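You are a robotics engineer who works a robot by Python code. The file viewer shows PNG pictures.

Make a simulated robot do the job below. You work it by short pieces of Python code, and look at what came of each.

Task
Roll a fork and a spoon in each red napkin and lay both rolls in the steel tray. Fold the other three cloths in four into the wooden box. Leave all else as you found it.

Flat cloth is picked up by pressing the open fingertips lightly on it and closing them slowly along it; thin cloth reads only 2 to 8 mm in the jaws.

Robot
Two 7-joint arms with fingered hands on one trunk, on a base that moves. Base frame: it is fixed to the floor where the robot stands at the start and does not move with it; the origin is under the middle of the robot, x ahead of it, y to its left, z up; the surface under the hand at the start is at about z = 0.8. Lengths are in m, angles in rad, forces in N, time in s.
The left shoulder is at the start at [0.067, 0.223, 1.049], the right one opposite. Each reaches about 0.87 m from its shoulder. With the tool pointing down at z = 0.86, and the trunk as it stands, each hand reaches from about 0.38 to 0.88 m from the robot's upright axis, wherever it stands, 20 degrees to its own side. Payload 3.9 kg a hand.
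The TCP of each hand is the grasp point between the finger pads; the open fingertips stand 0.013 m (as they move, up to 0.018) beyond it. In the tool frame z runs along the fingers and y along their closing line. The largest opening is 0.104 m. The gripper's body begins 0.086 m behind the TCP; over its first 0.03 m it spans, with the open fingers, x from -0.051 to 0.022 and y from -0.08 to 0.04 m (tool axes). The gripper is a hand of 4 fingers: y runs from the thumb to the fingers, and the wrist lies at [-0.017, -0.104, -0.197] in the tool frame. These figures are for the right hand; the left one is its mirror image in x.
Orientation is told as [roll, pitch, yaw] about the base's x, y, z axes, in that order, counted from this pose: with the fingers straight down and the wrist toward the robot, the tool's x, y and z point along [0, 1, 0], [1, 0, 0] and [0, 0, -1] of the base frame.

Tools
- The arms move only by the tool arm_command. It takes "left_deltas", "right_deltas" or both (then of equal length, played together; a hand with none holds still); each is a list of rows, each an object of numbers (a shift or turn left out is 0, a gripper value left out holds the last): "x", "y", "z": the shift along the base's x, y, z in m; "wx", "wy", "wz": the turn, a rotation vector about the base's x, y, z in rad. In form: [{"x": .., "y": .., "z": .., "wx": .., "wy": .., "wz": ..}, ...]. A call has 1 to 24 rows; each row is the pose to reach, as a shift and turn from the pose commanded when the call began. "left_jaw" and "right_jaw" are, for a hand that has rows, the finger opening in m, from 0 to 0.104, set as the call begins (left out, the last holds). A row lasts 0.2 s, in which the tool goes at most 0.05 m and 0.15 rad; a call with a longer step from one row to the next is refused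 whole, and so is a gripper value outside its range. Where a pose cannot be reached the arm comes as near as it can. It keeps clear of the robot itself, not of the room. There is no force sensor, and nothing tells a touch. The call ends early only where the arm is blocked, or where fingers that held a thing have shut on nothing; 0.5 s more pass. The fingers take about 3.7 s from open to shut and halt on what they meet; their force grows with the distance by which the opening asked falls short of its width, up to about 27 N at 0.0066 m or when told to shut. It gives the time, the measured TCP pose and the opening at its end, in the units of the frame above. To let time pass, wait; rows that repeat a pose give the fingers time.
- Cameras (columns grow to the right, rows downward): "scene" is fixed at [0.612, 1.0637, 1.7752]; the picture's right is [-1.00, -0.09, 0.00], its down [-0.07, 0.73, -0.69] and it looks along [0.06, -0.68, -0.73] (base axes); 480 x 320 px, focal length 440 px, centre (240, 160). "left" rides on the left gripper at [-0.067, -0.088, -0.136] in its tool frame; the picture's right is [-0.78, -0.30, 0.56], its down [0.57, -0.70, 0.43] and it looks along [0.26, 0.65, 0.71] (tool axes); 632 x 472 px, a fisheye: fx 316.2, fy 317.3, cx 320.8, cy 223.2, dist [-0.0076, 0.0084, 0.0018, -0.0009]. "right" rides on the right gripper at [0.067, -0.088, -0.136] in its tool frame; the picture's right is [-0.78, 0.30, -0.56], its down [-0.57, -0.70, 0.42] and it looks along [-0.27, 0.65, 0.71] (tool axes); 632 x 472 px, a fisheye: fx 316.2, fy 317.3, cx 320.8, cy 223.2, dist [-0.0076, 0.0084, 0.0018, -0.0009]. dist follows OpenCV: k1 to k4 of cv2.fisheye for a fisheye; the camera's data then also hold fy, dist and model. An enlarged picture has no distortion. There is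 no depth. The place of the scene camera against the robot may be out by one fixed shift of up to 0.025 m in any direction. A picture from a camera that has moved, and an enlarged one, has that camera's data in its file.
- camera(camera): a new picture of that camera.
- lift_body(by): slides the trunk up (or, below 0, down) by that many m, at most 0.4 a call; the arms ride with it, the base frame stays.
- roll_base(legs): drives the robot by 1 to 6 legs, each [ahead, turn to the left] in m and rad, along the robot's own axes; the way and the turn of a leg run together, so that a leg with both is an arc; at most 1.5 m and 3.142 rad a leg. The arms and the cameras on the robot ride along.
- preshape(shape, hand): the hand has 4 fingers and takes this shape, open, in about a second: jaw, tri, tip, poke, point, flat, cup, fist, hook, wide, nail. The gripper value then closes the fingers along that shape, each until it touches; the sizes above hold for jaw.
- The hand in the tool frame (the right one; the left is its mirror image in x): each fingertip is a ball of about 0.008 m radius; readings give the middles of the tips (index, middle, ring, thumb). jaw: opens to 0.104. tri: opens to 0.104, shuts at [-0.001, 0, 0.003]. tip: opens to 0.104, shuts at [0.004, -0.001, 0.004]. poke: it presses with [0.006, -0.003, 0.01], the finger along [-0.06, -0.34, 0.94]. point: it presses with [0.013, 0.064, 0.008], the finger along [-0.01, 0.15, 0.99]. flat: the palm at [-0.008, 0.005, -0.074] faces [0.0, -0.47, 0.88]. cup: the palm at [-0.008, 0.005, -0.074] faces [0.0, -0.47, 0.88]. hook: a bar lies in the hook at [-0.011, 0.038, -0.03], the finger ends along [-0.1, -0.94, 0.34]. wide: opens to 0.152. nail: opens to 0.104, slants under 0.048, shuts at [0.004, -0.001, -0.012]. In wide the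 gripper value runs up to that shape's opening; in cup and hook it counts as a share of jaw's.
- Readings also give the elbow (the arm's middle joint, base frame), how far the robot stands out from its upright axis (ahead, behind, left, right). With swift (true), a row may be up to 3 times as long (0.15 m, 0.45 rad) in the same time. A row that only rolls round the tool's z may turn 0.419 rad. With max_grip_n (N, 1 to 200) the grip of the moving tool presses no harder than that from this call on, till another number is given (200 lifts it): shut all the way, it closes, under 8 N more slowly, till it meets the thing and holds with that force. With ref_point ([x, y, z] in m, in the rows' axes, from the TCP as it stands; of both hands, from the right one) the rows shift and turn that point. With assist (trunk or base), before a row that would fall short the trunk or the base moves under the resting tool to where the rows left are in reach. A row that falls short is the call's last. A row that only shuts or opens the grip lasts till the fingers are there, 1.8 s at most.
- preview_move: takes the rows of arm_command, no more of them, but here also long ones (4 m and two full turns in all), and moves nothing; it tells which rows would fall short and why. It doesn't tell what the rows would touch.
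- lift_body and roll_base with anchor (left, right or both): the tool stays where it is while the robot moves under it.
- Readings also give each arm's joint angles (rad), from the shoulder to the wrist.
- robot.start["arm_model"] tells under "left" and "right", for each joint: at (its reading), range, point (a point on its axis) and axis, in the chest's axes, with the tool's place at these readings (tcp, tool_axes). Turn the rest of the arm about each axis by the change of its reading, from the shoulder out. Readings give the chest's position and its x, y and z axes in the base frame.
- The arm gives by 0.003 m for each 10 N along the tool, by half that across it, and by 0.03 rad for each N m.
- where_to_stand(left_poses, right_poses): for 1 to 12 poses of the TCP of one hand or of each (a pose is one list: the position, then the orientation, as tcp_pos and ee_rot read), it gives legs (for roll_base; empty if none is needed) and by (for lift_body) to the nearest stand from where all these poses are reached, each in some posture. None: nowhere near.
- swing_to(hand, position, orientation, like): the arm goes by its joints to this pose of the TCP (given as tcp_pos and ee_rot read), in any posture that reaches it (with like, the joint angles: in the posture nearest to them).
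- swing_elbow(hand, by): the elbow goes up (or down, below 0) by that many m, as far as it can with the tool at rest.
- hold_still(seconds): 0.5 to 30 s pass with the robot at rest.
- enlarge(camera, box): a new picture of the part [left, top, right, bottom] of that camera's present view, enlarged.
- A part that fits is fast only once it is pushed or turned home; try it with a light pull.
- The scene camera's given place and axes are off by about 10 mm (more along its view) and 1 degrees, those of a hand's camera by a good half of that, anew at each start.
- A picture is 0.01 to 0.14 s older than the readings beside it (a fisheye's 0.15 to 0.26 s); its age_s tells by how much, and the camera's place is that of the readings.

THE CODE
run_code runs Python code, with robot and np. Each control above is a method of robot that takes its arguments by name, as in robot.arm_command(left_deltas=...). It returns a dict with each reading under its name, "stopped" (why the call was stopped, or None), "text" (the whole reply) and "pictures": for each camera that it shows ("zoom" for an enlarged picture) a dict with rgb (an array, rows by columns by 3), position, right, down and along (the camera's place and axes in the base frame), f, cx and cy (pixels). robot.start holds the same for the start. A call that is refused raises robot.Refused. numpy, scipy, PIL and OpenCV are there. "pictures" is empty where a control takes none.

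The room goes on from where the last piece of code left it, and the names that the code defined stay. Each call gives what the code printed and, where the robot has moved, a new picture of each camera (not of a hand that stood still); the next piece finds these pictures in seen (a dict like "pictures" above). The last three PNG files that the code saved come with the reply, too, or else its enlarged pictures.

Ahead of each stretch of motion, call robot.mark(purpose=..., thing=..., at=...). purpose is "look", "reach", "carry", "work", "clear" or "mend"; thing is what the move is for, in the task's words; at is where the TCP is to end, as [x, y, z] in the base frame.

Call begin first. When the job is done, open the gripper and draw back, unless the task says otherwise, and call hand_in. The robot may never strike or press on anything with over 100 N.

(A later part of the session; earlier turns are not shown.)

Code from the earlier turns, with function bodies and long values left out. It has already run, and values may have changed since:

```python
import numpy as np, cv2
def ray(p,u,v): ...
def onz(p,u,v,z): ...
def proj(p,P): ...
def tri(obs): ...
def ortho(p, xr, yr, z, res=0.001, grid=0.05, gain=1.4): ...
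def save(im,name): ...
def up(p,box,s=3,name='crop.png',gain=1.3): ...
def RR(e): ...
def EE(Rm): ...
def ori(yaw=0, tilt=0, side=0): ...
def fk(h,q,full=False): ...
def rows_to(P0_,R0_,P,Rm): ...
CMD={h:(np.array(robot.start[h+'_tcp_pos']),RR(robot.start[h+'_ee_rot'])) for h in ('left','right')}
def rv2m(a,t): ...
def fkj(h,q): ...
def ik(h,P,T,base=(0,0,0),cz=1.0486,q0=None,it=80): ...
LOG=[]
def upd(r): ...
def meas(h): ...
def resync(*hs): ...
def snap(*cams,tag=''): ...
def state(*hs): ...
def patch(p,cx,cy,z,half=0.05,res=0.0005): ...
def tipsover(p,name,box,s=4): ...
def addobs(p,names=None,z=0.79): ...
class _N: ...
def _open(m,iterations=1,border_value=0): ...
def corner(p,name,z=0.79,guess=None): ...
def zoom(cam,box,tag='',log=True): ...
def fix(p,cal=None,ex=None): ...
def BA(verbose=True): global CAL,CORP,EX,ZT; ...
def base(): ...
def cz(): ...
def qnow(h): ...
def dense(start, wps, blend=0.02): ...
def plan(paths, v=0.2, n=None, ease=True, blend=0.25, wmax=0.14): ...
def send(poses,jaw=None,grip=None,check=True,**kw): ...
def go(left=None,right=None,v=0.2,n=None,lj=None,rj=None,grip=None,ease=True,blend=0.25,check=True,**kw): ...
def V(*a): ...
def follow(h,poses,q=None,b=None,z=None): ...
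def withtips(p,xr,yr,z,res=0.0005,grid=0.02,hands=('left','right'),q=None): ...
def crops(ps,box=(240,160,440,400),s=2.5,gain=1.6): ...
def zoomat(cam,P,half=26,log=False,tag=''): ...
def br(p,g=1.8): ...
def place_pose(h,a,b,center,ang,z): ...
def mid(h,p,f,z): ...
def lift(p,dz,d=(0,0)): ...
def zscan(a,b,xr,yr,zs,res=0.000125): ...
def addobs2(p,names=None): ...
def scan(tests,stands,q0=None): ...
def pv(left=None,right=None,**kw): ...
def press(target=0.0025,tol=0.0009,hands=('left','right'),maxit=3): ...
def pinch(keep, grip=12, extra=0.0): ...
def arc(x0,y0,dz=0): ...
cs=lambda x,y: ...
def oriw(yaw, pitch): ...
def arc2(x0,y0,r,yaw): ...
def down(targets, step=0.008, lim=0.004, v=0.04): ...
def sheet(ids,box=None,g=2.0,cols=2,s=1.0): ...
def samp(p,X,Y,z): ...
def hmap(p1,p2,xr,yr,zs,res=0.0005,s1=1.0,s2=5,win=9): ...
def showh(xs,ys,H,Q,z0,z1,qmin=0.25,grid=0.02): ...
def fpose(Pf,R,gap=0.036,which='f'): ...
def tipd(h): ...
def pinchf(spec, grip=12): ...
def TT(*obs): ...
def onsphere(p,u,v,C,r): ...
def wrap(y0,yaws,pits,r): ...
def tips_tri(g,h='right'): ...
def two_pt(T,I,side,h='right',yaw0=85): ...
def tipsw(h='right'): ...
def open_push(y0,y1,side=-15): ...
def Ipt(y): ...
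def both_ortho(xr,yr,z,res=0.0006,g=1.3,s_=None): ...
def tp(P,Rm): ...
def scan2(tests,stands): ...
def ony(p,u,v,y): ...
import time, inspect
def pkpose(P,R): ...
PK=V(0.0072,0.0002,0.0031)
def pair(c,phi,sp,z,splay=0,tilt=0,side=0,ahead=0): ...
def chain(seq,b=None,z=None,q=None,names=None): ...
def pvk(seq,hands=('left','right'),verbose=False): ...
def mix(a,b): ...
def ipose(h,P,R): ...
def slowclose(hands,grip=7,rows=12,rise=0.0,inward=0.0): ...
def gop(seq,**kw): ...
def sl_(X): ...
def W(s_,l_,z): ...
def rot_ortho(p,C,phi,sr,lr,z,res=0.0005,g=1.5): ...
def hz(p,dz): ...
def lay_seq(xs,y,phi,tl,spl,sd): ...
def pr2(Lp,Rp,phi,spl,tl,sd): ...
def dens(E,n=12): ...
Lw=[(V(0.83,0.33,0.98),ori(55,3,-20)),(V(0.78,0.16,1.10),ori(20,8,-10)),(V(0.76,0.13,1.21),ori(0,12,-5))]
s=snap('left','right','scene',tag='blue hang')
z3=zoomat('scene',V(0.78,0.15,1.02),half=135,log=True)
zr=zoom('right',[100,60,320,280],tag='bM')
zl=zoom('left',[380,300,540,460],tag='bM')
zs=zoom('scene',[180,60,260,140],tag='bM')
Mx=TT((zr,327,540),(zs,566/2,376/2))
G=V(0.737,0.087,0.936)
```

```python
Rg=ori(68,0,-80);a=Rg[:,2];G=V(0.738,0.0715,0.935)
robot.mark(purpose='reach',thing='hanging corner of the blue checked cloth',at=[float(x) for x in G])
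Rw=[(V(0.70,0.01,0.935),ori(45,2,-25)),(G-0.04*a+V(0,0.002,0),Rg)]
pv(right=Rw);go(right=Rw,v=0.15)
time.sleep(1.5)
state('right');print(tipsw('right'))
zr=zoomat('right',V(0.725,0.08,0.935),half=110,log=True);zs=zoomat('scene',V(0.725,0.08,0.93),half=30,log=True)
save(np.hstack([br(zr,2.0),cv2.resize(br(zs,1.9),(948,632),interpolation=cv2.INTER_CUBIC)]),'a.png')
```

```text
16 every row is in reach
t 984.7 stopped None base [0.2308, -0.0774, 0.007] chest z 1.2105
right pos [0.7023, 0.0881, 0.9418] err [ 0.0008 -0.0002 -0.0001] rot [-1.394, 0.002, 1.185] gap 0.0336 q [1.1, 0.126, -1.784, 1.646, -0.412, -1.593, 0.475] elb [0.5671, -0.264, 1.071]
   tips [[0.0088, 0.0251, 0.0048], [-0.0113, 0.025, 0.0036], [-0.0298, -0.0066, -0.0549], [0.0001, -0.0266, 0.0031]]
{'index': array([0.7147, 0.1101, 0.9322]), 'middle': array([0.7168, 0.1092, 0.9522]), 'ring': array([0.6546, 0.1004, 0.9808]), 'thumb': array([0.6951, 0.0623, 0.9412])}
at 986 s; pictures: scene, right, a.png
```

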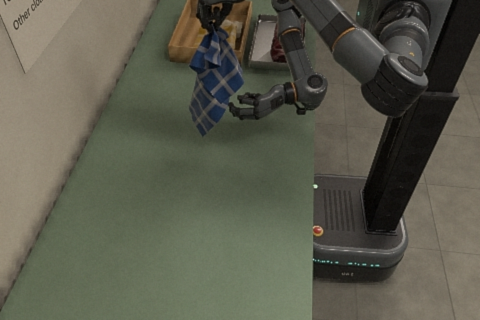

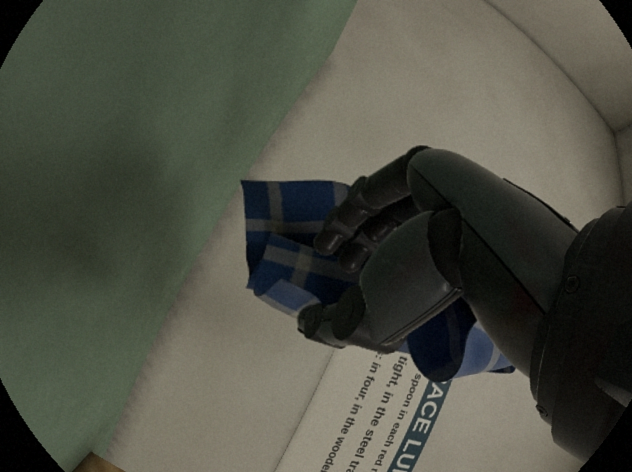

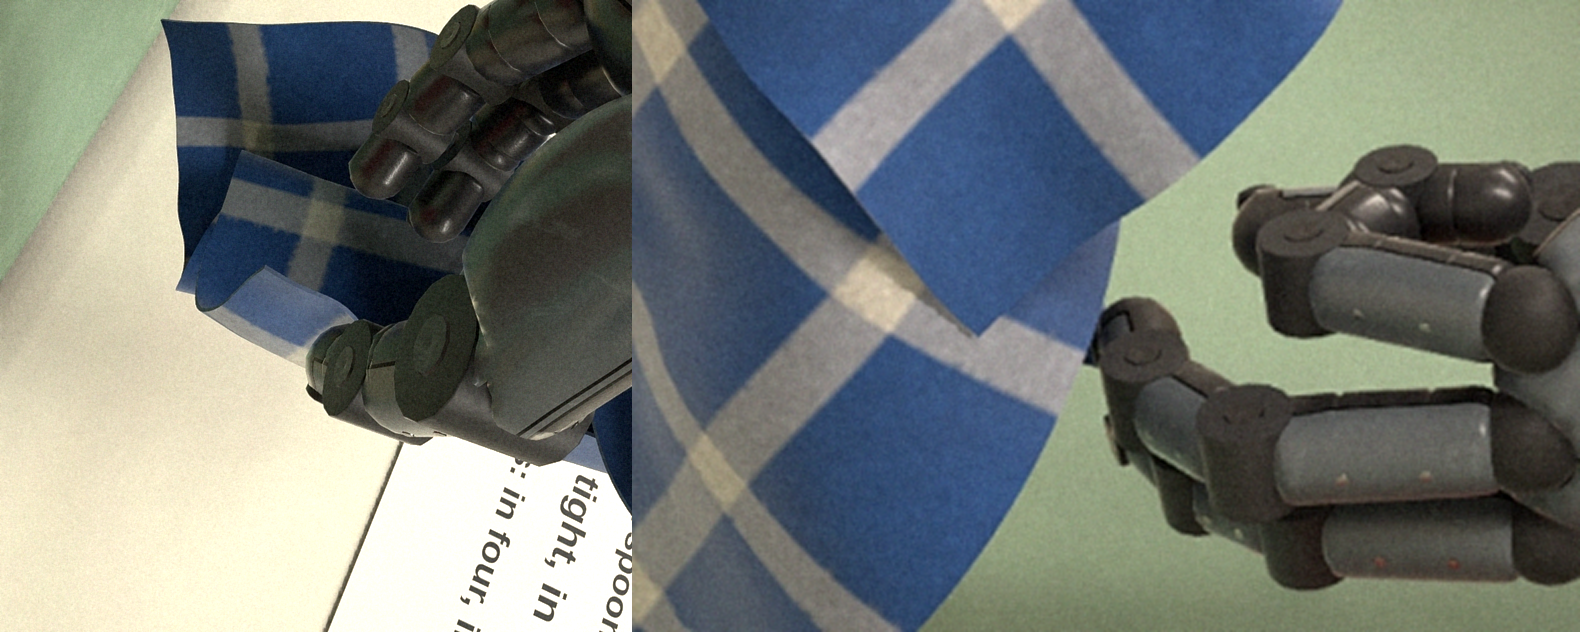

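```python
print(proj(fix(zr),V(0.7212,0.080,0.9168)),TT((zr,264,266),(LOG[[p['id'] for p in LOG if p.get('tag')=='bM' and p['cam']=='right'][-1]],327,540)))
go(right=[(G+0.002*a,Rg)],v=0.05)
print(tipsw('right'))
zr=zoomat('right',G,half=90,log=True);zl=zoomat('left',G,half=30,log=True)
save(np.hstack([br(zr,2.0),br(zl,1.8)]),'a.png')
```

```text
[267.4414 250.0447] (array([0.7214, 0.0773, 0.9186]), [0.0013, 0.0013])
{'index': array([0.7519, 0.0921, 0.9249]), 'middle': array([0.754 , 0.0911, 0.9449]), 'ring': array([0.6918, 0.0822, 0.9734]), 'thumb': array([0.7323, 0.0442, 0.9338])}
at 991 s; pictures: scene, right, a.png
```

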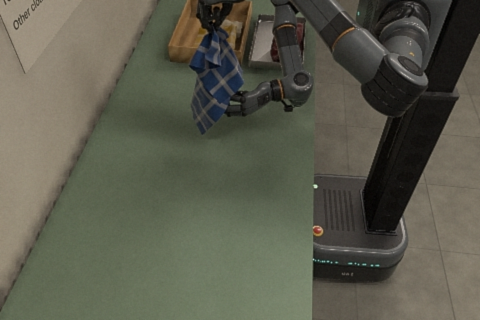

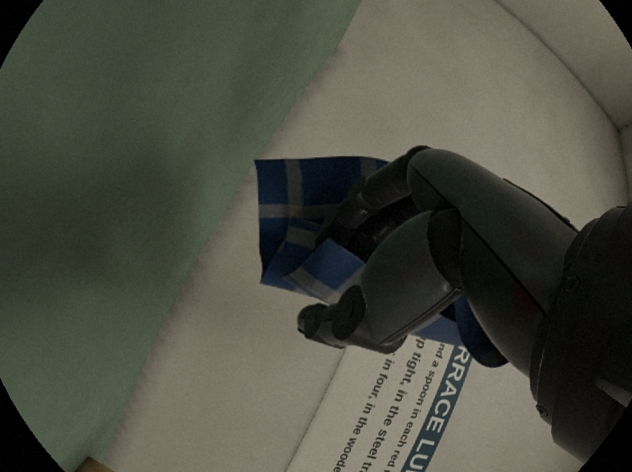

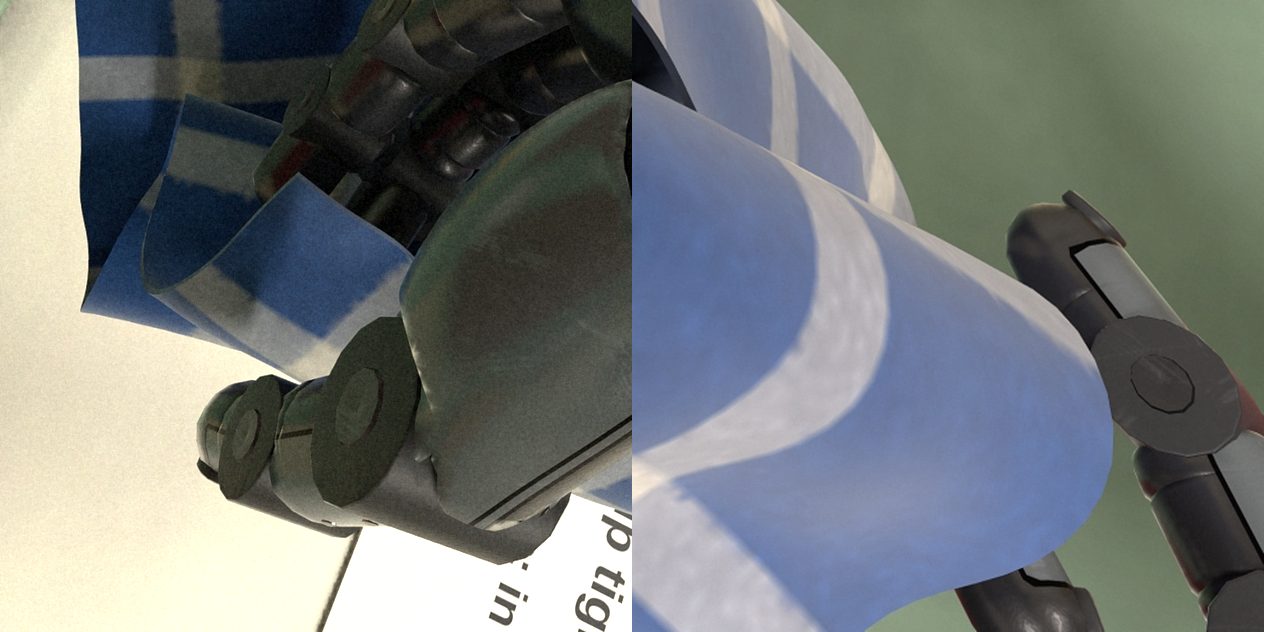

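```python
P,R=CMD['right']
go(right=[(P+V(0,0,0.003),R)],n=8,rj=0,grip=14,ease=False)
print(tipd('right'))
zr=zoomat('right',G,half=80,log=True)
save(br(zr,2.2),'a.png')
Rw=[(V(0.77,0.04,0.99),ori(60,0,-55)),(V(0.79,-0.02,1.10),ori(35,5,-5)),(V(0.79,-0.03,1.24),ori(5,10,35))]
Lw=[(V(0.76,0.16,1.17),ori(0,12,-5)),(V(0.76,0.24,1.10),ori(0,8,-25)),(V(0.75,0.20,0.98),ori(-10,3,-45))]
pv(left=Lw,right=Rw)
```

```text
(np.float64(0.0156), np.float64(0.0131))
17 every row is in reach
at 995 s; pictures: scene, right, a.png
```

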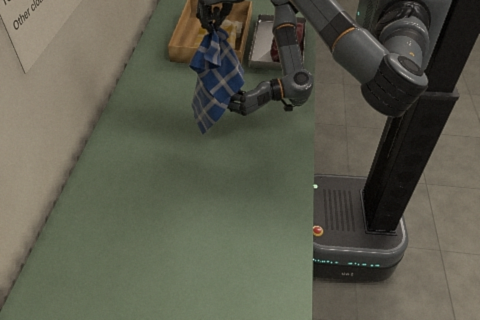

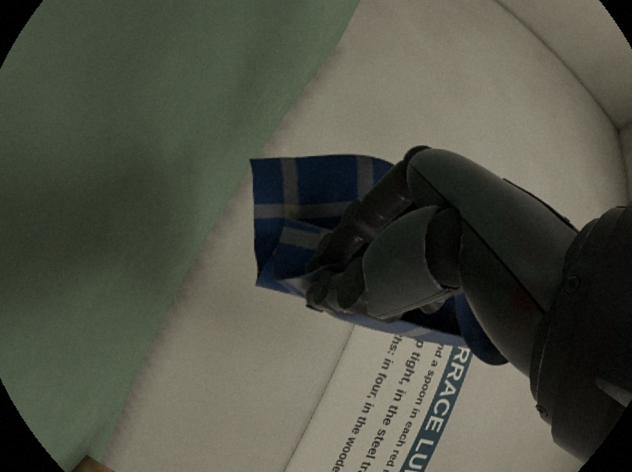

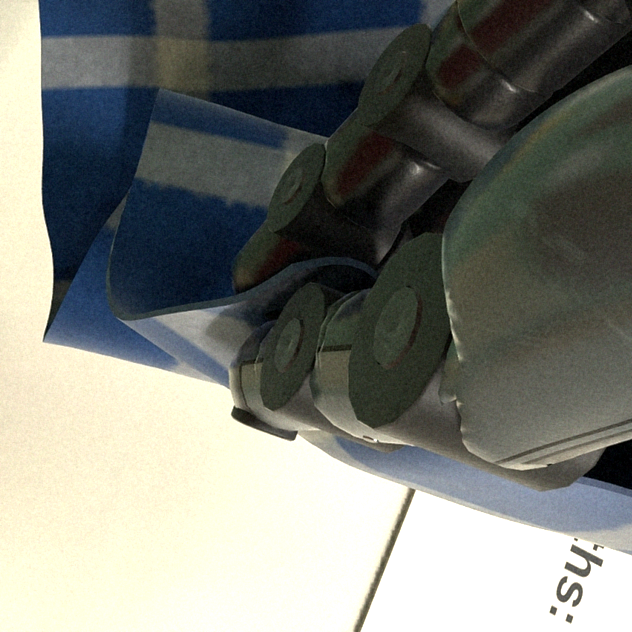

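```python
import inspect
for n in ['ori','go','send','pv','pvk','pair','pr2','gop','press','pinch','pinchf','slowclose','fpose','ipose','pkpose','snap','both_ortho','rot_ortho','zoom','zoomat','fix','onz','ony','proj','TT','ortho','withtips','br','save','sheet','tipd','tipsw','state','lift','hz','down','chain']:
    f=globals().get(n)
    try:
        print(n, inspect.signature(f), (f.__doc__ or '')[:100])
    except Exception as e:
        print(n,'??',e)
print(state())
print(Rw); print(Lw)
```

```text
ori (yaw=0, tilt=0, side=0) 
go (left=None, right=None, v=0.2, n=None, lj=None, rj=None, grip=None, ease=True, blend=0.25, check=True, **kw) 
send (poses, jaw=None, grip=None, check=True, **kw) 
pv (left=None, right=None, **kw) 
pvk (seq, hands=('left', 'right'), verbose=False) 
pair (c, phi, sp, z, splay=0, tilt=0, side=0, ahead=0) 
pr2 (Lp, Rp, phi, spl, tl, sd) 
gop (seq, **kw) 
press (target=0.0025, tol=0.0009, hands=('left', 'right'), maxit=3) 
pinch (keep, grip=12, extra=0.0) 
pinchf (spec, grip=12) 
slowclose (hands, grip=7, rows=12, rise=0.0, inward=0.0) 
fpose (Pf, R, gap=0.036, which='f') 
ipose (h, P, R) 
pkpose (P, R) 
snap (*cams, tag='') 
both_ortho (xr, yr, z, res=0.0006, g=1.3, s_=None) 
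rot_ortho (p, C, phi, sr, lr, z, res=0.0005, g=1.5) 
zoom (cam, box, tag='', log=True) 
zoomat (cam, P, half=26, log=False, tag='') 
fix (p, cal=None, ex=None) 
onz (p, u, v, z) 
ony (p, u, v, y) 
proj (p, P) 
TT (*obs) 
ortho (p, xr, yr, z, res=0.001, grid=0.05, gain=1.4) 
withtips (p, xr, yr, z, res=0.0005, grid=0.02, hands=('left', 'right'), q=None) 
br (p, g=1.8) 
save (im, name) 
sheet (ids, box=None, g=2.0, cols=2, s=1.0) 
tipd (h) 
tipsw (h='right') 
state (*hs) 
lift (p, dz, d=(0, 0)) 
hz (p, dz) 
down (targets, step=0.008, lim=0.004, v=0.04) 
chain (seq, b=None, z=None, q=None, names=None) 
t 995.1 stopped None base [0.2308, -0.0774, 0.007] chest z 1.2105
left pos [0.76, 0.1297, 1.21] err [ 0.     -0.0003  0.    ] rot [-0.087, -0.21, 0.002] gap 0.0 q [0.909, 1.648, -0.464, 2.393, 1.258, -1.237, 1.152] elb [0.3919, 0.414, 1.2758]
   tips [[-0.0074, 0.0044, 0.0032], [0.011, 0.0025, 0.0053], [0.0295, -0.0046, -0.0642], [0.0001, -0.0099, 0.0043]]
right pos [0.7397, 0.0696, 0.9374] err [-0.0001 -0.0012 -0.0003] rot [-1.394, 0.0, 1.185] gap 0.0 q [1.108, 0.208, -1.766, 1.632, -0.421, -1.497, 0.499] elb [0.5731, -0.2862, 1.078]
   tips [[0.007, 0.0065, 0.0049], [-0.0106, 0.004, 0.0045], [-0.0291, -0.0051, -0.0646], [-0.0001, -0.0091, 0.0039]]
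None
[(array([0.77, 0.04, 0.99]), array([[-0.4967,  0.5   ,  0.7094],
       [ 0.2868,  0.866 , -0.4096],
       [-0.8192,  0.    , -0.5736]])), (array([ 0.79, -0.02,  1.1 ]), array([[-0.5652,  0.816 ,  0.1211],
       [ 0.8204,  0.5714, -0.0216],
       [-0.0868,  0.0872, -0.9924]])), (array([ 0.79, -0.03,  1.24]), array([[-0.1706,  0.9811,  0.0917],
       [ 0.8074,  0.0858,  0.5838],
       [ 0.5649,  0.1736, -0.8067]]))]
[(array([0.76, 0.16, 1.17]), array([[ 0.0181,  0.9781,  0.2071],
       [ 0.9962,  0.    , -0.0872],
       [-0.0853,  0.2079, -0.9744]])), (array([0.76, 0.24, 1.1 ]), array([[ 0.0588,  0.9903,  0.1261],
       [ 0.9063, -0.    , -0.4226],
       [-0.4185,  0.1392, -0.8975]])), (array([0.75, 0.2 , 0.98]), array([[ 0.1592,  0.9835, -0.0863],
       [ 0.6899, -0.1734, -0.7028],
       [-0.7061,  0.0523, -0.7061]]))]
at 995 s; pictures: none, as the robot has not moved
```

```python
s=snap('scene','left','right')
print(type(s), s.keys() if hasattr(s,'keys') else '')
for c in ['scene','left','right']:
    save(br(s[c],1.3),'c_'+c+'.png')
import dis
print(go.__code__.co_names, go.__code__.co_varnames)
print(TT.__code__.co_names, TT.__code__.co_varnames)
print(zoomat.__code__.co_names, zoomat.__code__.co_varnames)
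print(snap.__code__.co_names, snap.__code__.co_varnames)
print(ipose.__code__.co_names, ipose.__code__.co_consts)
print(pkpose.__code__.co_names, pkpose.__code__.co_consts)
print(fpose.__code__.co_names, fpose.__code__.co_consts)
```

```text
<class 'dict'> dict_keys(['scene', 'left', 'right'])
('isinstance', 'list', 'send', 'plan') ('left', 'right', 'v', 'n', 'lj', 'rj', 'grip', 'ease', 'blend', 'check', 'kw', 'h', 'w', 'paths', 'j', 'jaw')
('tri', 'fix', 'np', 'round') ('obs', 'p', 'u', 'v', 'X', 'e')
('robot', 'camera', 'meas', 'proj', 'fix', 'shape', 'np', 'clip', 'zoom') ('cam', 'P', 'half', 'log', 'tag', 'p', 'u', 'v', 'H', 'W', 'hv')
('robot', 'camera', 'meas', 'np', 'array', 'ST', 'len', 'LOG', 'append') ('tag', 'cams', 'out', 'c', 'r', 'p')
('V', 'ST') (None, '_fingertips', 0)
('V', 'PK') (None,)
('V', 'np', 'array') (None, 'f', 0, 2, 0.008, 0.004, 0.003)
at 995 s; pictures: c_scene.png, c_left.png, c_right.png
```

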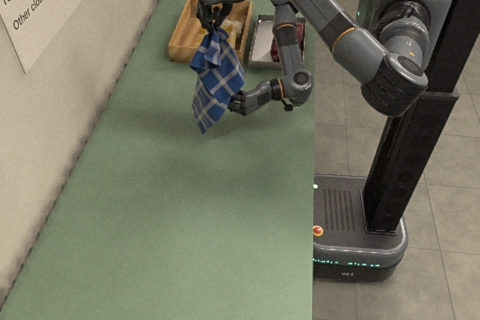

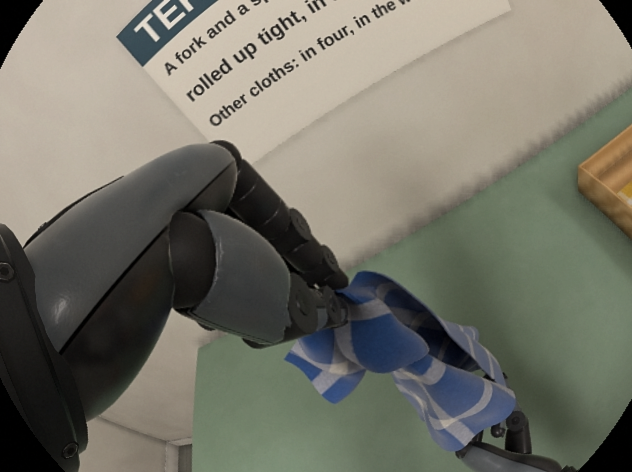

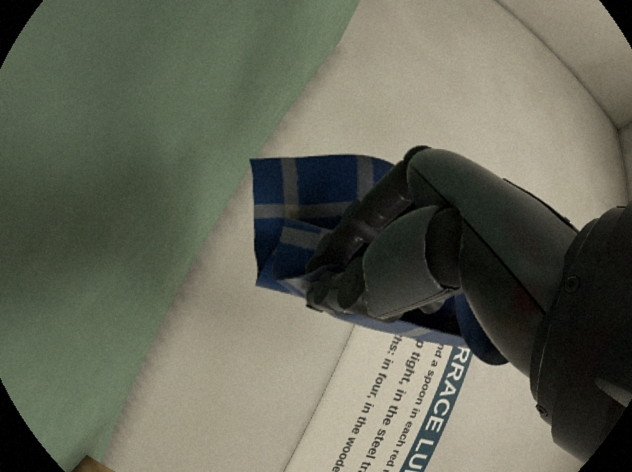

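```python
robot.mark(purpose='work',thing='blue cloth: lift it by its corner',at=[0.79,-0.03,1.24])
r=go(left=[Lw[0],(V(0.76,0.23,1.115),ori(0,8,-22))],right=[Rw[0],(V(0.79,-0.02,1.115),ori(32,5,-2))],v=0.16)
state()
print(tipd('left'),tipd('right'))
r=go(left=[(V(0.755,0.25,1.08),ori(-3,6,-30)),Lw[2]],right=[Rw[2]],v=0.12,lj=0.034)
state()
robot.hold_still(seconds=2.5)
s=snap('scene','left','right')
for c in ['scene','left','right']:
    save(br(s[c],1.3),'c_'+c+'.png')
print(tipd('left'),tipd('right'))
```

```text
t 998.2 stopped None base [0.2308, -0.0775, 0.007] chest z 1.2107
left pos [0.7609, 0.2291, 1.1149] err [ 0.0009 -0.0009 -0.0001] rot [-0.384, -0.14, 0.003] gap 0.0 q [0.665, 2.117, -0.696, 2.286, 1.808, -0.424, 0.716] elb [0.297, 0.3959, 1.3521]
   tips [[-0.0069, 0.0032, 0.0043], [0.011, 0.0025, 0.0053], [0.0295, -0.0046, -0.0642], [0.0001, -0.0099, 0.0043]]
right pos [0.79, -0.021, 1.1147] err [ 0.     -0.001  -0.0003] rot [-0.031, -0.086, 0.559] gap 0.0 q [0.981, 0.36, -0.654, 1.953, 0.616, -1.676, 0.637] elb [0.574, -0.3411, 1.0841]
   tips [[0.007, 0.0065, 0.0049], [-0.0104, 0.0013, 0.0058], [-0.0291, -0.0051, -0.0646], [-0.0001, -0.0091, 0.0039]]
(np.float64(0.0131), np.float64(0.0124)) (np.float64(0.0156), np.float64(0.0104))
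Traceback (most recent call last):
  File "code385", line 5, in <module>
    r=go(left=[(V(0.755,0.25,1.08),ori(-3,6,-30)),Lw[2]],right=[Rw[2]],v=0.12,lj=0.034)
  File "code16", line 46, in go
    return send(plan(paths,v,n,ease,blend),jaw,grip,check,**kw)
                ~~~~^^^^^^^^^^^^^^^^^^^^^^
  File "code16", line 14, in plan
    dur=np.array([max(max(np.linalg.norm(D[h][0][i+1]-D[h][0][i])/min(vs[i],0.23),np.linalg.norm(Rot.from_matrix(D[h][1][i+1]@D[h][1][i].T).as_rotvec())/(wmax*5),1e-4) for h in D) for i in range(K)])
                  ~~~^^^^^^^^^^^^^^^^^^^^^^^^^^^^^^^^^^^^^^^^^^^^^^^^^^^^^^^^^^^^^^^^^^^^^^^^^^^^^^^^^^^^^^^^^^^^^^^^^^^^^^^^^^^^^^^^^^^^^^^^^^^^^^^^^^^^^^^^^^^^^^^^^^^^^^^^^^^^^^
  File "code16", line 14, in <genexpr>
    dur=np.array([max(max(np.linalg.norm(D[h][0][i+1]-D[h][0][i])/min(vs[i],0.23),np.linalg.norm(Rot.from_matrix(D[h][1][i+1]@D[h][1][i].T).as_rotvec())/(wmax*5),1e-4) for h in D) for i in range(K)])
                                         ~~~~~~~^^^^^
IndexError: list index out of range
at 998 s; pictures: scene, right, left
```

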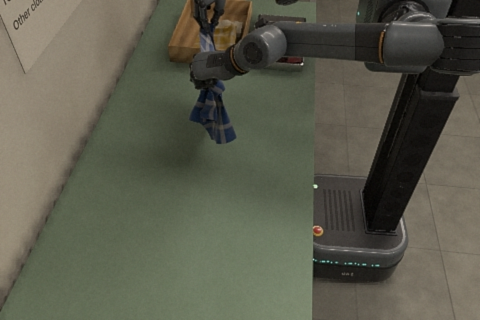

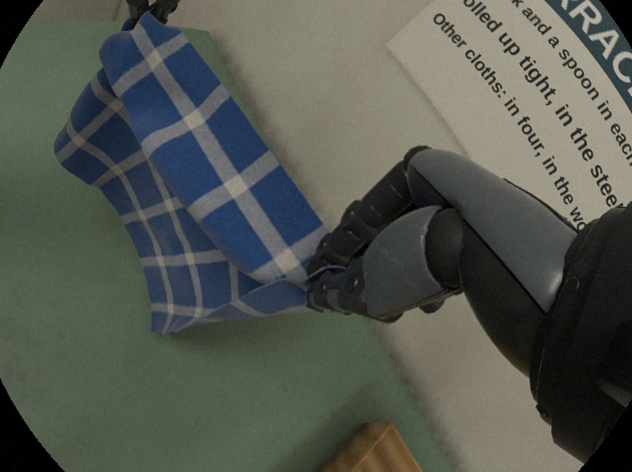

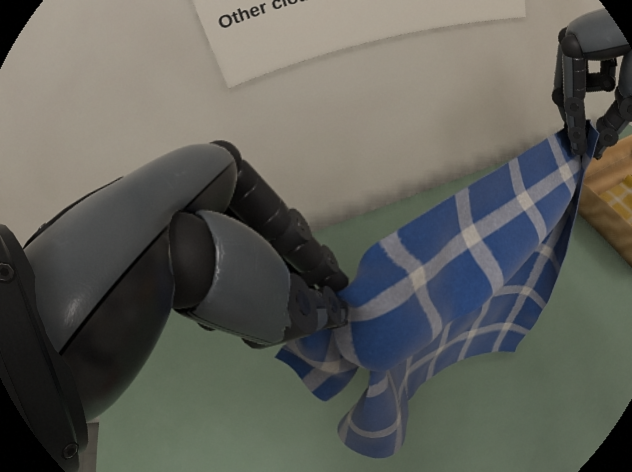

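```python
Rmid=(V(0.79,-0.024,1.15),ori(22,7,12))
r=go(left=[(V(0.755,0.245,1.085),ori(-3,6,-29)),Lw[2]],right=[Rmid,Rw[2]],v=0.09,lj=0.034)
state()
robot.hold_still(seconds=2.0)
s=snap('scene','left','right')
for c in ['scene','left','right']:
    save(br(s[c],1.3),'c_'+c+'.png')
print(tipd('left'),tipd('right'))
```

```text
t 1003.3 stopped None base [0.2308, -0.0775, 0.007] chest z 1.2103
left pos [0.751, 0.1994, 0.9797] err [ 0.001  -0.0006 -0.0003] rot [-0.783, -0.058, -0.177] gap 0.0358 q [0.665, 1.744, -0.941, 1.92, 2.698, -0.517, -0.29] elb [0.362, 0.423, 1.2628]
   tips [[-0.0092, 0.0256, 0.0043], [0.0113, 0.025, 0.0038], [0.0297, -0.0079, -0.0541], [0.0002, -0.0259, 0.0017]]
right pos [0.7904, -0.031, 1.2391] err [ 0.0004 -0.001  -0.0009] rot [0.613, -0.178, 0.091] gap 0.0 q [0.942, 0.246, -0.339, 2.066, 0.579, -1.682, 1.115] elb [0.5691, -0.3201, 1.0712]
   tips [[0.007, 0.0065, 0.0049], [-0.0104, 0.0013, 0.0058], [-0.0291, -0.0051, -0.0646], [-0.0001, -0.0091, 0.0039]]
(np.float64(0.0515), np.float64(0.0509)) (np.float64(0.0156), np.float64(0.0104))
at 1005 s; pictures: scene, right, left, c_scene.png, c_left.png, c_right.png
```

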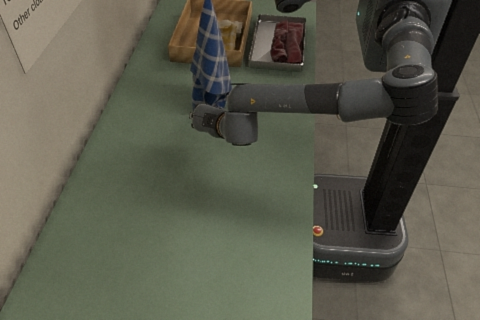

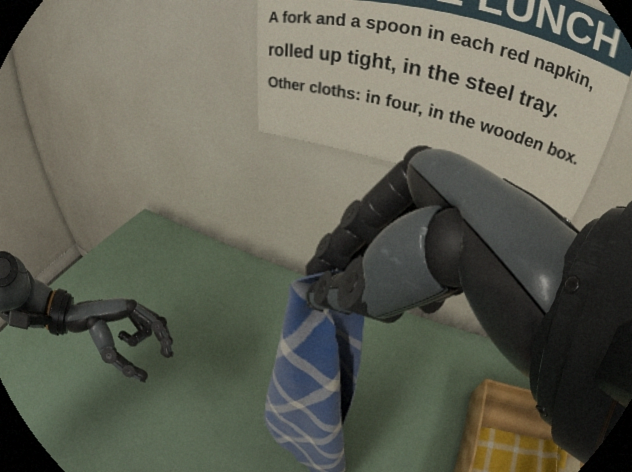

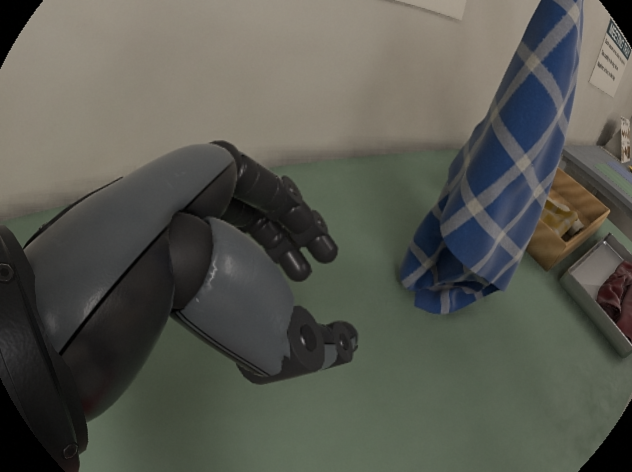

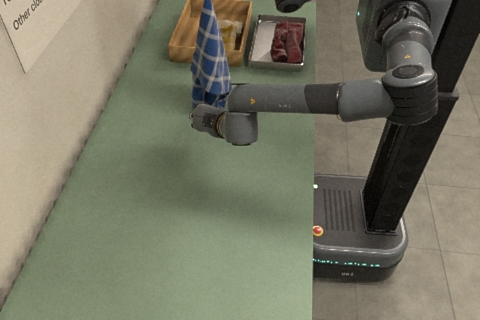

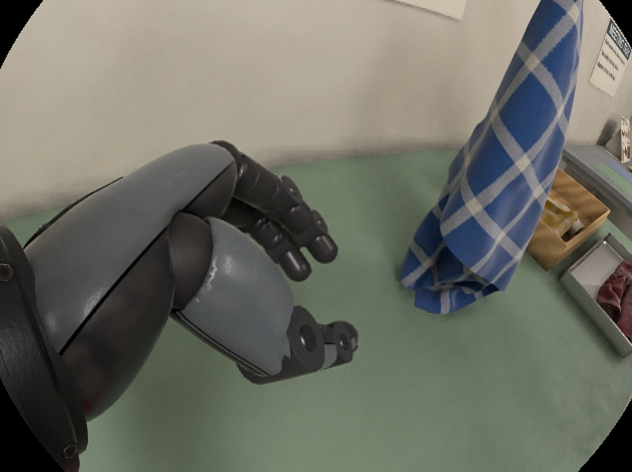

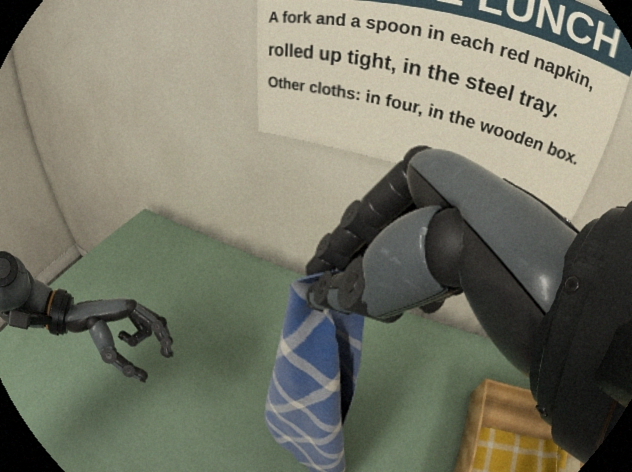

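```python
zl=zoom('left',[380,100,600,330]); zs=zoom('scene',[170,20,260,130]); zr=zoom('right',[230,270,430,470])
print(type(zl))
save(br(zl,1.5),'z_l.png'); save(br(zs,1.5),'z_s.png'); save(br(zr,1.5),'z_r.png')
print(zl['rgb'].shape, zs['rgb'].shape, zr['rgb'].shape)
```

```text
<class 'dict'>
(632, 632, 3) (320, 480, 3) (632, 632, 3)
at 1006 s; pictures: z_l.png, z_s.png, z_r.png
```

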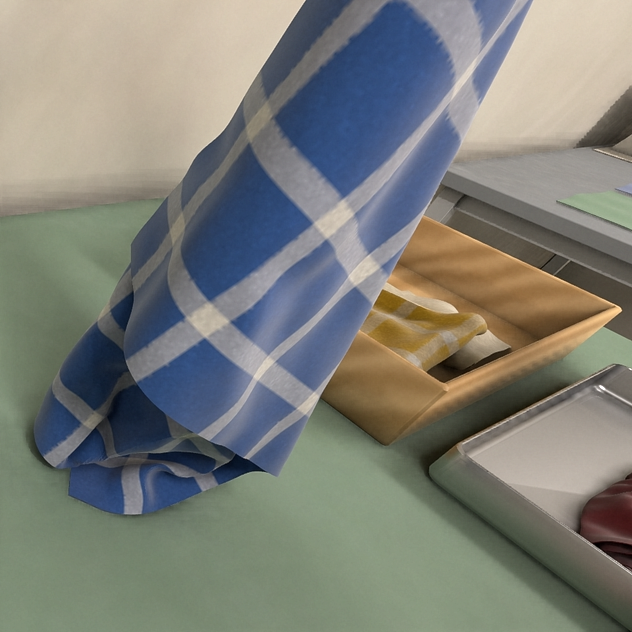

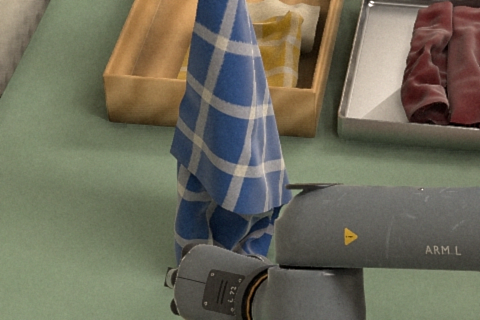

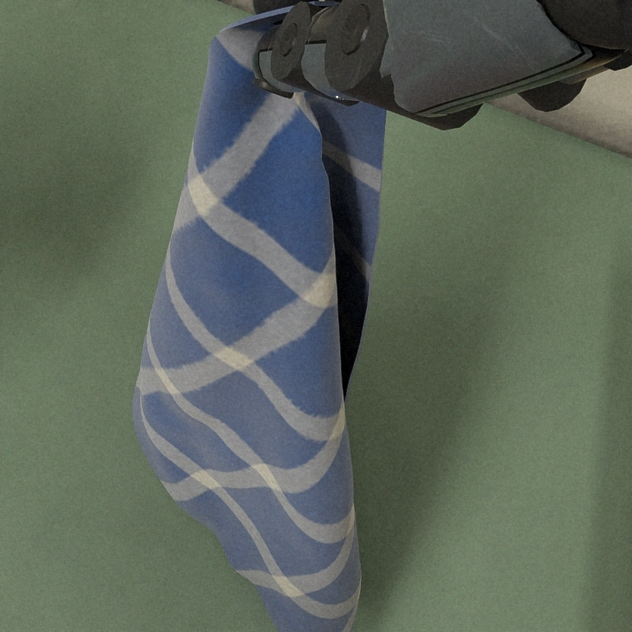

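```python
print(TT((zl,277,477),(zs,293,197)))
print(TT((zl,132,245),(zs,169,153)))
zs2=zoom('scene',[215,70,245,100]); zl2=zoom('left',[440,240,520,320])
save(br(zs2,1.5),'z_s.png'); save(br(zl2,1.5),'z_l.png')
print(PK)
```

```text
(array([ 0.7338, -0.1249,  0.8244]), [0.0033, 0.0033])
(array([ 0.8524, -0.0184,  0.9584]), [0.0007, 0.0007])
[0.0072 0.0002 0.0031]
at 1006 s; pictures: z_s.png, z_l.png
```

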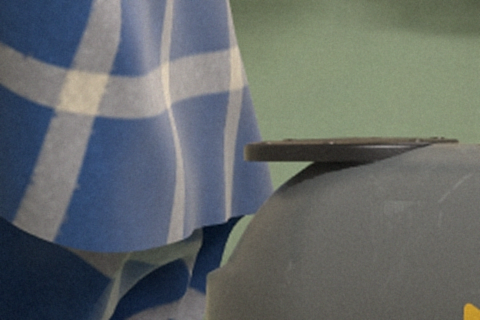

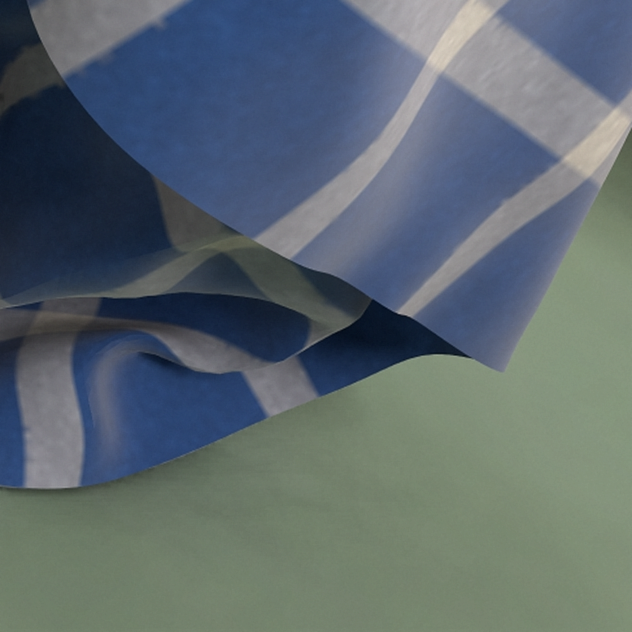

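```python
N=V(0.8524,-0.0184,0.9584)
zs2=zoom('scene',[185,52,235,102]); zl2=zoom('left',[415,150,515,270])
save(br(zs2,1.5),'z_s.png'); save(br(zl2,1.7),'z_l.png')
zr2=zoom('right',[250,360,350,460]); save(br(zr2,1.7),'z_r.png')
print(proj(fix(zr2),N),proj(fix(zl2),N),proj(fix(zs2),N))
```

```text
[427.7186 103.7964] [191.0801 142.5946] [115.2597 133.2149]
at 1006 s; pictures: z_s.png, z_l.png, z_r.png
```

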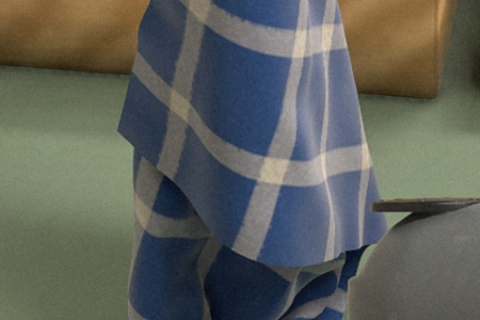

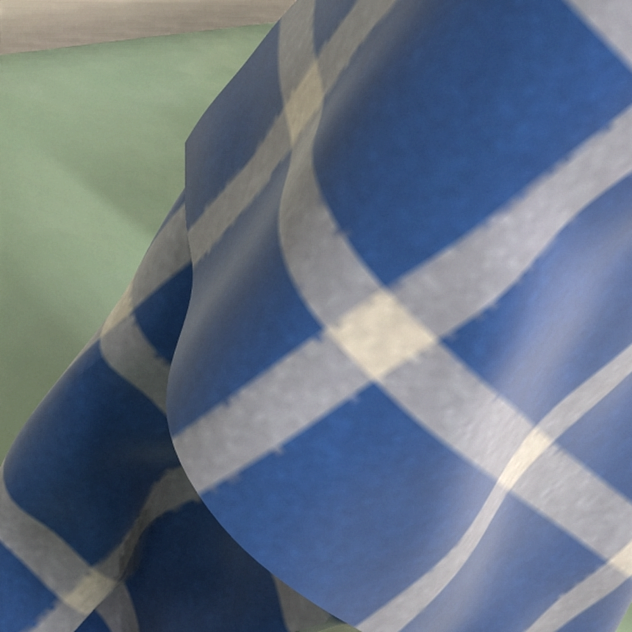

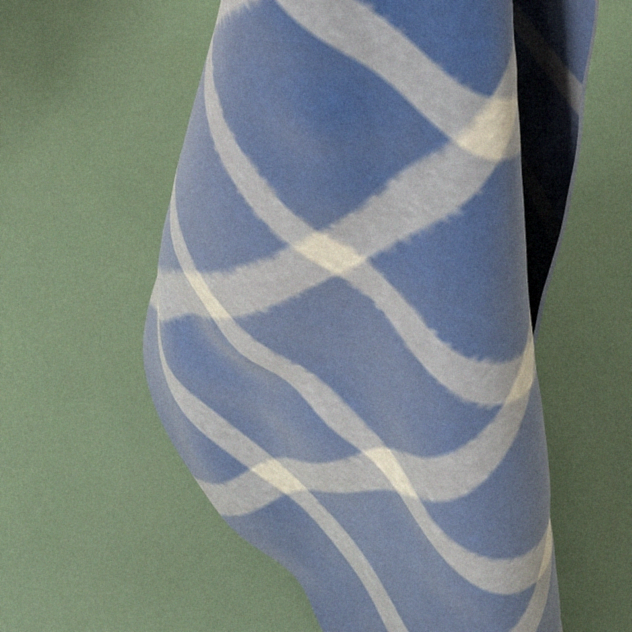

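```python
pts={'N':((zl2,185,146),(zs2,117,131)),
'x1':((zl2,305,100),(zs2,179,104)),
'x2':((zl2,380,335),(zs2,273,170)),
'e1':((zl2,190,247),(zs2,166,173)),
'e2':((zl2,186,465),(zs2,244,256)),
'x3':((zl2,525,457),(zs2,324,167)),
'b1':((zl2,120,310),(zs2,141,213)),
}
G={}
for k,o in pts.items():
    X,e=TT(*o); G[k]=X; print(k,X,e)
print(np.linalg.norm(G['N']-G['e1']),np.linalg.norm(G['e2']-G['e1']),np.linalg.norm(G['x1']-G['e1']),np.linalg.norm(G['x1']-G['x2']),np.linalg.norm(G['x3']-G['x2']))
print(TT((zl,257,124),(zs,197,89)), TT((zl,335,222),(zs,243,111)))
```

```text
N [ 0.8519 -0.0175  0.9588] [0.0014, 0.0014]
x1 [0.8167 0.0072 0.9941] [0.0013, 0.0013]
x2 [0.7713 0.0284 0.9758] [0.0013, 0.0013]
e1 [0.8253 0.0058 0.9533] [0.0015, 0.0015]
e2 [0.7839 0.0425 0.937 ] [0.0007, 0.0007]
x3 [ 0.7528 -0.0128  0.9489] [0.0009, 0.0009]
b1 [ 0.8406 -0.0042  0.9218] [0.001, 0.001]
0.03578686910027192 0.057676164921048614 0.04172001917545097 0.05334313451607432 0.05256709997707692
(array([ 0.8165, -0.0098,  1.0443]), [0.0003, 0.0003]) (array([ 0.77  , -0.0159,  1.0194]), [0.0024, 0.0024])
at 1006 s; pictures: none, as the robot has not moved
```

```python
for yaw,tl,sd in [(100,10,35),(100,10,15),(100,0,0),(120,10,15),(120,10,0),(130,10,10),(90,10,35)]:
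    for P in [V(0.76,-0.03,1.26),V(0.72,-0.03,1.28)]:
        try:
            r=pv(right=[(0.5*(P+CMD['right'][0]),ori(yaw/2,10,(35+sd)/2)),(P,ori(yaw,tl,sd))])
            print(yaw,tl,sd,P,str(r)[:300])
        except Exception as e: print(yaw,tl,sd,P,'ERR',e)
```

```text
13 every row is in reach
100 10 35 [ 0.76 -0.03  1.26] None
13 every row is in reach
100 10 35 [ 0.72 -0.03  1.28] None
13 every row is in reach
100 10 15 [ 0.76 -0.03  1.26] None
13 every row is in reach
100 10 15 [ 0.72 -0.03  1.28] None
14 every row is in reach
100 0 0 [ 0.76 -0.03  1.26] None
14 every row is in reach
100 0 0 [ 0.72 -0.03  1.28] None
16 every row is in reach
120 10 15 [ 0.76 -0.03  1.26] None
16 every row is in reach
120 10 15 [ 0.72 -0.03  1.28] None
16 every row is in reach
120 10 0 [ 0.76 -0.03  1.26] None
16 every row is in reach
120 10 0 [ 0.72 -0.03  1.28] None
17 every row is in reach
130 10 10 [ 0.76 -0.03  1.26] None
17 every row is in reach
130 10 10 [ 0.72 -0.03  1.28] None
12 every row is in reach
90 10 35 [ 0.76 -0.03  1.26] None
12 every row is in reach
90 10 35 [ 0.72 -0.03  1.28] None
at 1006 s; pictures: scene
```

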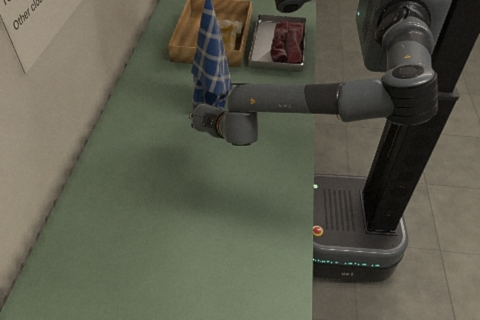

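```python
Rt=[(V(0.78,-0.035,1.29),ori(45,10,35)),(V(0.765,-0.045,1.30),ori(85,10,32)),(V(0.75,-0.05,1.30),ori(122,10,30))]
Lt=[(V(0.745,0.195,0.995),ori(-8,2,-53)),(V(0.74,0.185,1.015),ori(-6,1,-61)),(V(0.735,0.17,1.03),ori(-5,0,-68))]
pv(left=Lt,right=Rt)
pv(left=Lt+[(V(0.735,0.03,1.03),ori(-5,0,-68))],right=Rt+[Rt[-1]])
print(robot.start['arm_model']['right'].keys())
for h in ['left','right']:
    print([j['range'] for j in robot.start['arm_model'][h]['joints']])
```

```text
16 right hand would fall short: row 14, 15, 16 (row 14: joint 6 at its end (1 is at the shoulder); short by 0.001 m and 0.07 rad; the last pose is in reach with the trunk moved by 0.15 m; with assist the robot looks for a place from which the rows are in reach)
19 right hand would fall short: row 14, 15, 16, 17, 18, 19 (row 14: joint 6 at its end (1 is at the shoulder); short by 0.002 m and 0.122 rad; the last pose is in reach with the trunk moved by 0.15 m; with assist the robot looks for a place from which the rows are in reach)
dict_keys(['at', 'range', 'point', 'axis', 'slides', 'tcp', 'tool_axes'])
Traceback (most recent call last):
  File "code392", line 7, in <module>
    print([j['range'] for j in robot.start['arm_model'][h]['joints']])
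                               ~~~~~~~~~~~~~~~~~~~~~~~~~~~^^^^^^^^^^
KeyError: 'joints'
at 1006 s; pictures: scene
```

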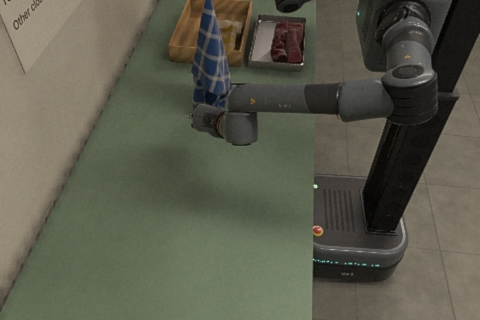

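```python
for h in ['left','right']:
    print(np.round(robot.start['arm_model'][h]['range'],2).tolist())
for tl,sd,zz in [(10,15,1.29),(20,15,1.29),(20,25,1.29),(25,20,1.30)]:
    Rt=[(V(0.78,-0.035,1.28),ori(45,12,30)),(V(0.765,-0.045,zz),ori(85,(12+tl)/2,(30+sd)/2)),(V(0.75,-0.05,zz),ori(122,tl,sd))]
    print(tl,sd,zz); pv(left=Lt+[(V(0.735,0.03,1.02),ori(-5,0,-68))],right=Rt+[Rt[-1]])
```

```text
[[-1.15, 2.97], [-0.4, 2.57], [-2.57, 2.57], [0.03, 2.51], [-2.86, 2.86], [-2.01, 2.01], [-3.0, 3.0]]
[[-1.15, 2.97], [-0.4, 2.57], [-2.57, 2.57], [0.03, 2.51], [-2.86, 2.86], [-2.01, 2.01], [-3.0, 3.0]]
10 15 1.29
19 every row is in reach
20 15 1.29
19 every row is in reach
20 25 1.29
19 right hand would fall short: row 15, 16, 17, 18, 19 (row 15: joint 6 at its end (1 is at the shoulder); short by 0.003 m and 0.122 rad; the last pose is in reach with the trunk moved by 0.1 m; with assist the robot looks for a place from which the rows are in reach)
25 20 1.3
19 every row is in reach
at 1006 s; pictures: scene
```

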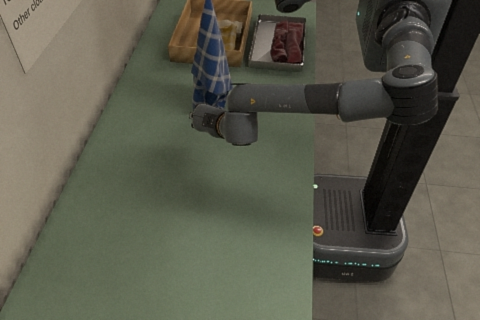

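```python
Rt=[(V(0.78,-0.035,1.28),ori(45,12,30)),(V(0.765,-0.045,1.295),ori(85,12,23)),(V(0.75,-0.05,1.295),ori(120,12,15))]
Lt=[(V(0.745,0.195,0.995),ori(-8,2,-53)),(V(0.74,0.185,1.01),ori(-6,1,-61)),(V(0.735,0.17,1.02),ori(-5,0,-68))]
robot.mark(purpose='work',thing='blue cloth: turn its free corner to the left hand',at=[0.75,-0.05,1.295])
r=go(left=Lt,right=Rt,v=0.1,n=22)
state()
robot.hold_still(seconds=3.0)
s=snap('scene','left','right')
print(tipd('left'),tipd('right'))
```

```text
t 1010.8 stopped None base [0.2308, -0.0775, 0.007] chest z 1.2105
left pos [0.735, 0.1699, 1.0198] err [ 0.     -0.0001 -0.0002] rot [-1.183, -0.002, -0.086] gap 0.0358 q [0.002, 1.571, -0.206, 1.909, 2.815, -0.623, -0.147] elb [0.3281, 0.431, 1.2039]
   tips [[-0.0092, 0.0256, 0.0043], [0.0113, 0.025, 0.0038], [0.0297, -0.0079, -0.0541], [0.0002, -0.0259, 0.0017]]
right pos [0.7494, -0.0502, 1.2953] err [-0.0006 -0.0002  0.0003] rot [0.262, -0.208, 2.092] gap 0.0 q [1.696, 0.426, -0.543, 0.874, 2.201, -2.018, -0.731] elb [0.6061, -0.2982, 1.298]
   tips [[0.007, 0.0065, 0.0049], [-0.0104, 0.0013, 0.0058], [-0.0291, -0.0051, -0.0646], [-0.0004, -0.0084, 0.0038]]
(np.float64(0.0515), np.float64(0.0509)) (np.float64(0.0149), np.float64(0.0097))
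at 1014 s; pictures: scene, right, left
```

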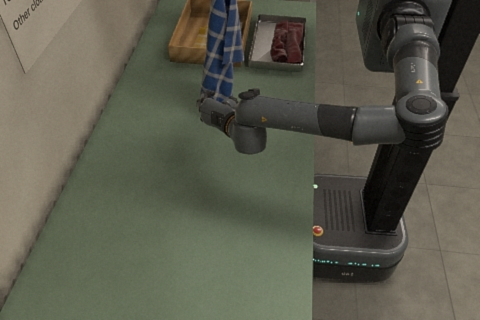

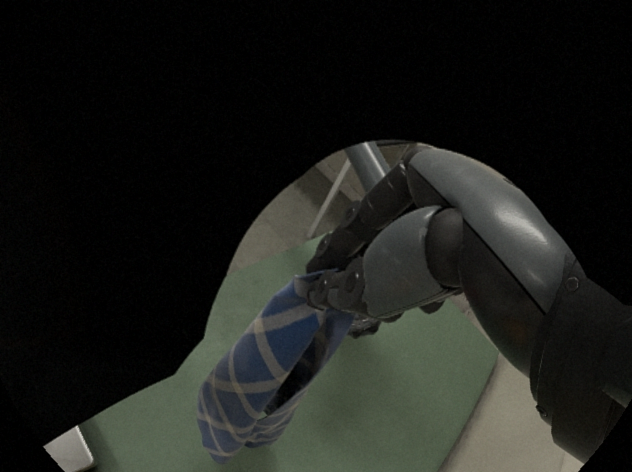

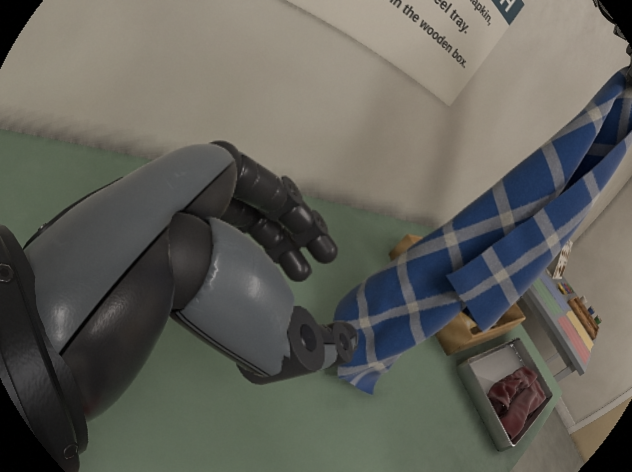

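```python
zl=zoom('left',[410,190,560,340]); zs=zoom('scene',[195,35,255,95])
save(br(zl,1.6),'z_l.png'); save(br(zs,1.5),'z_s.png')
zr=zoom('right',[180,300,350,470]); save(br(zr,1.7),'z_r.png')
```

```text
at 1014 s; pictures: z_l.png, z_s.png, z_r.png
```

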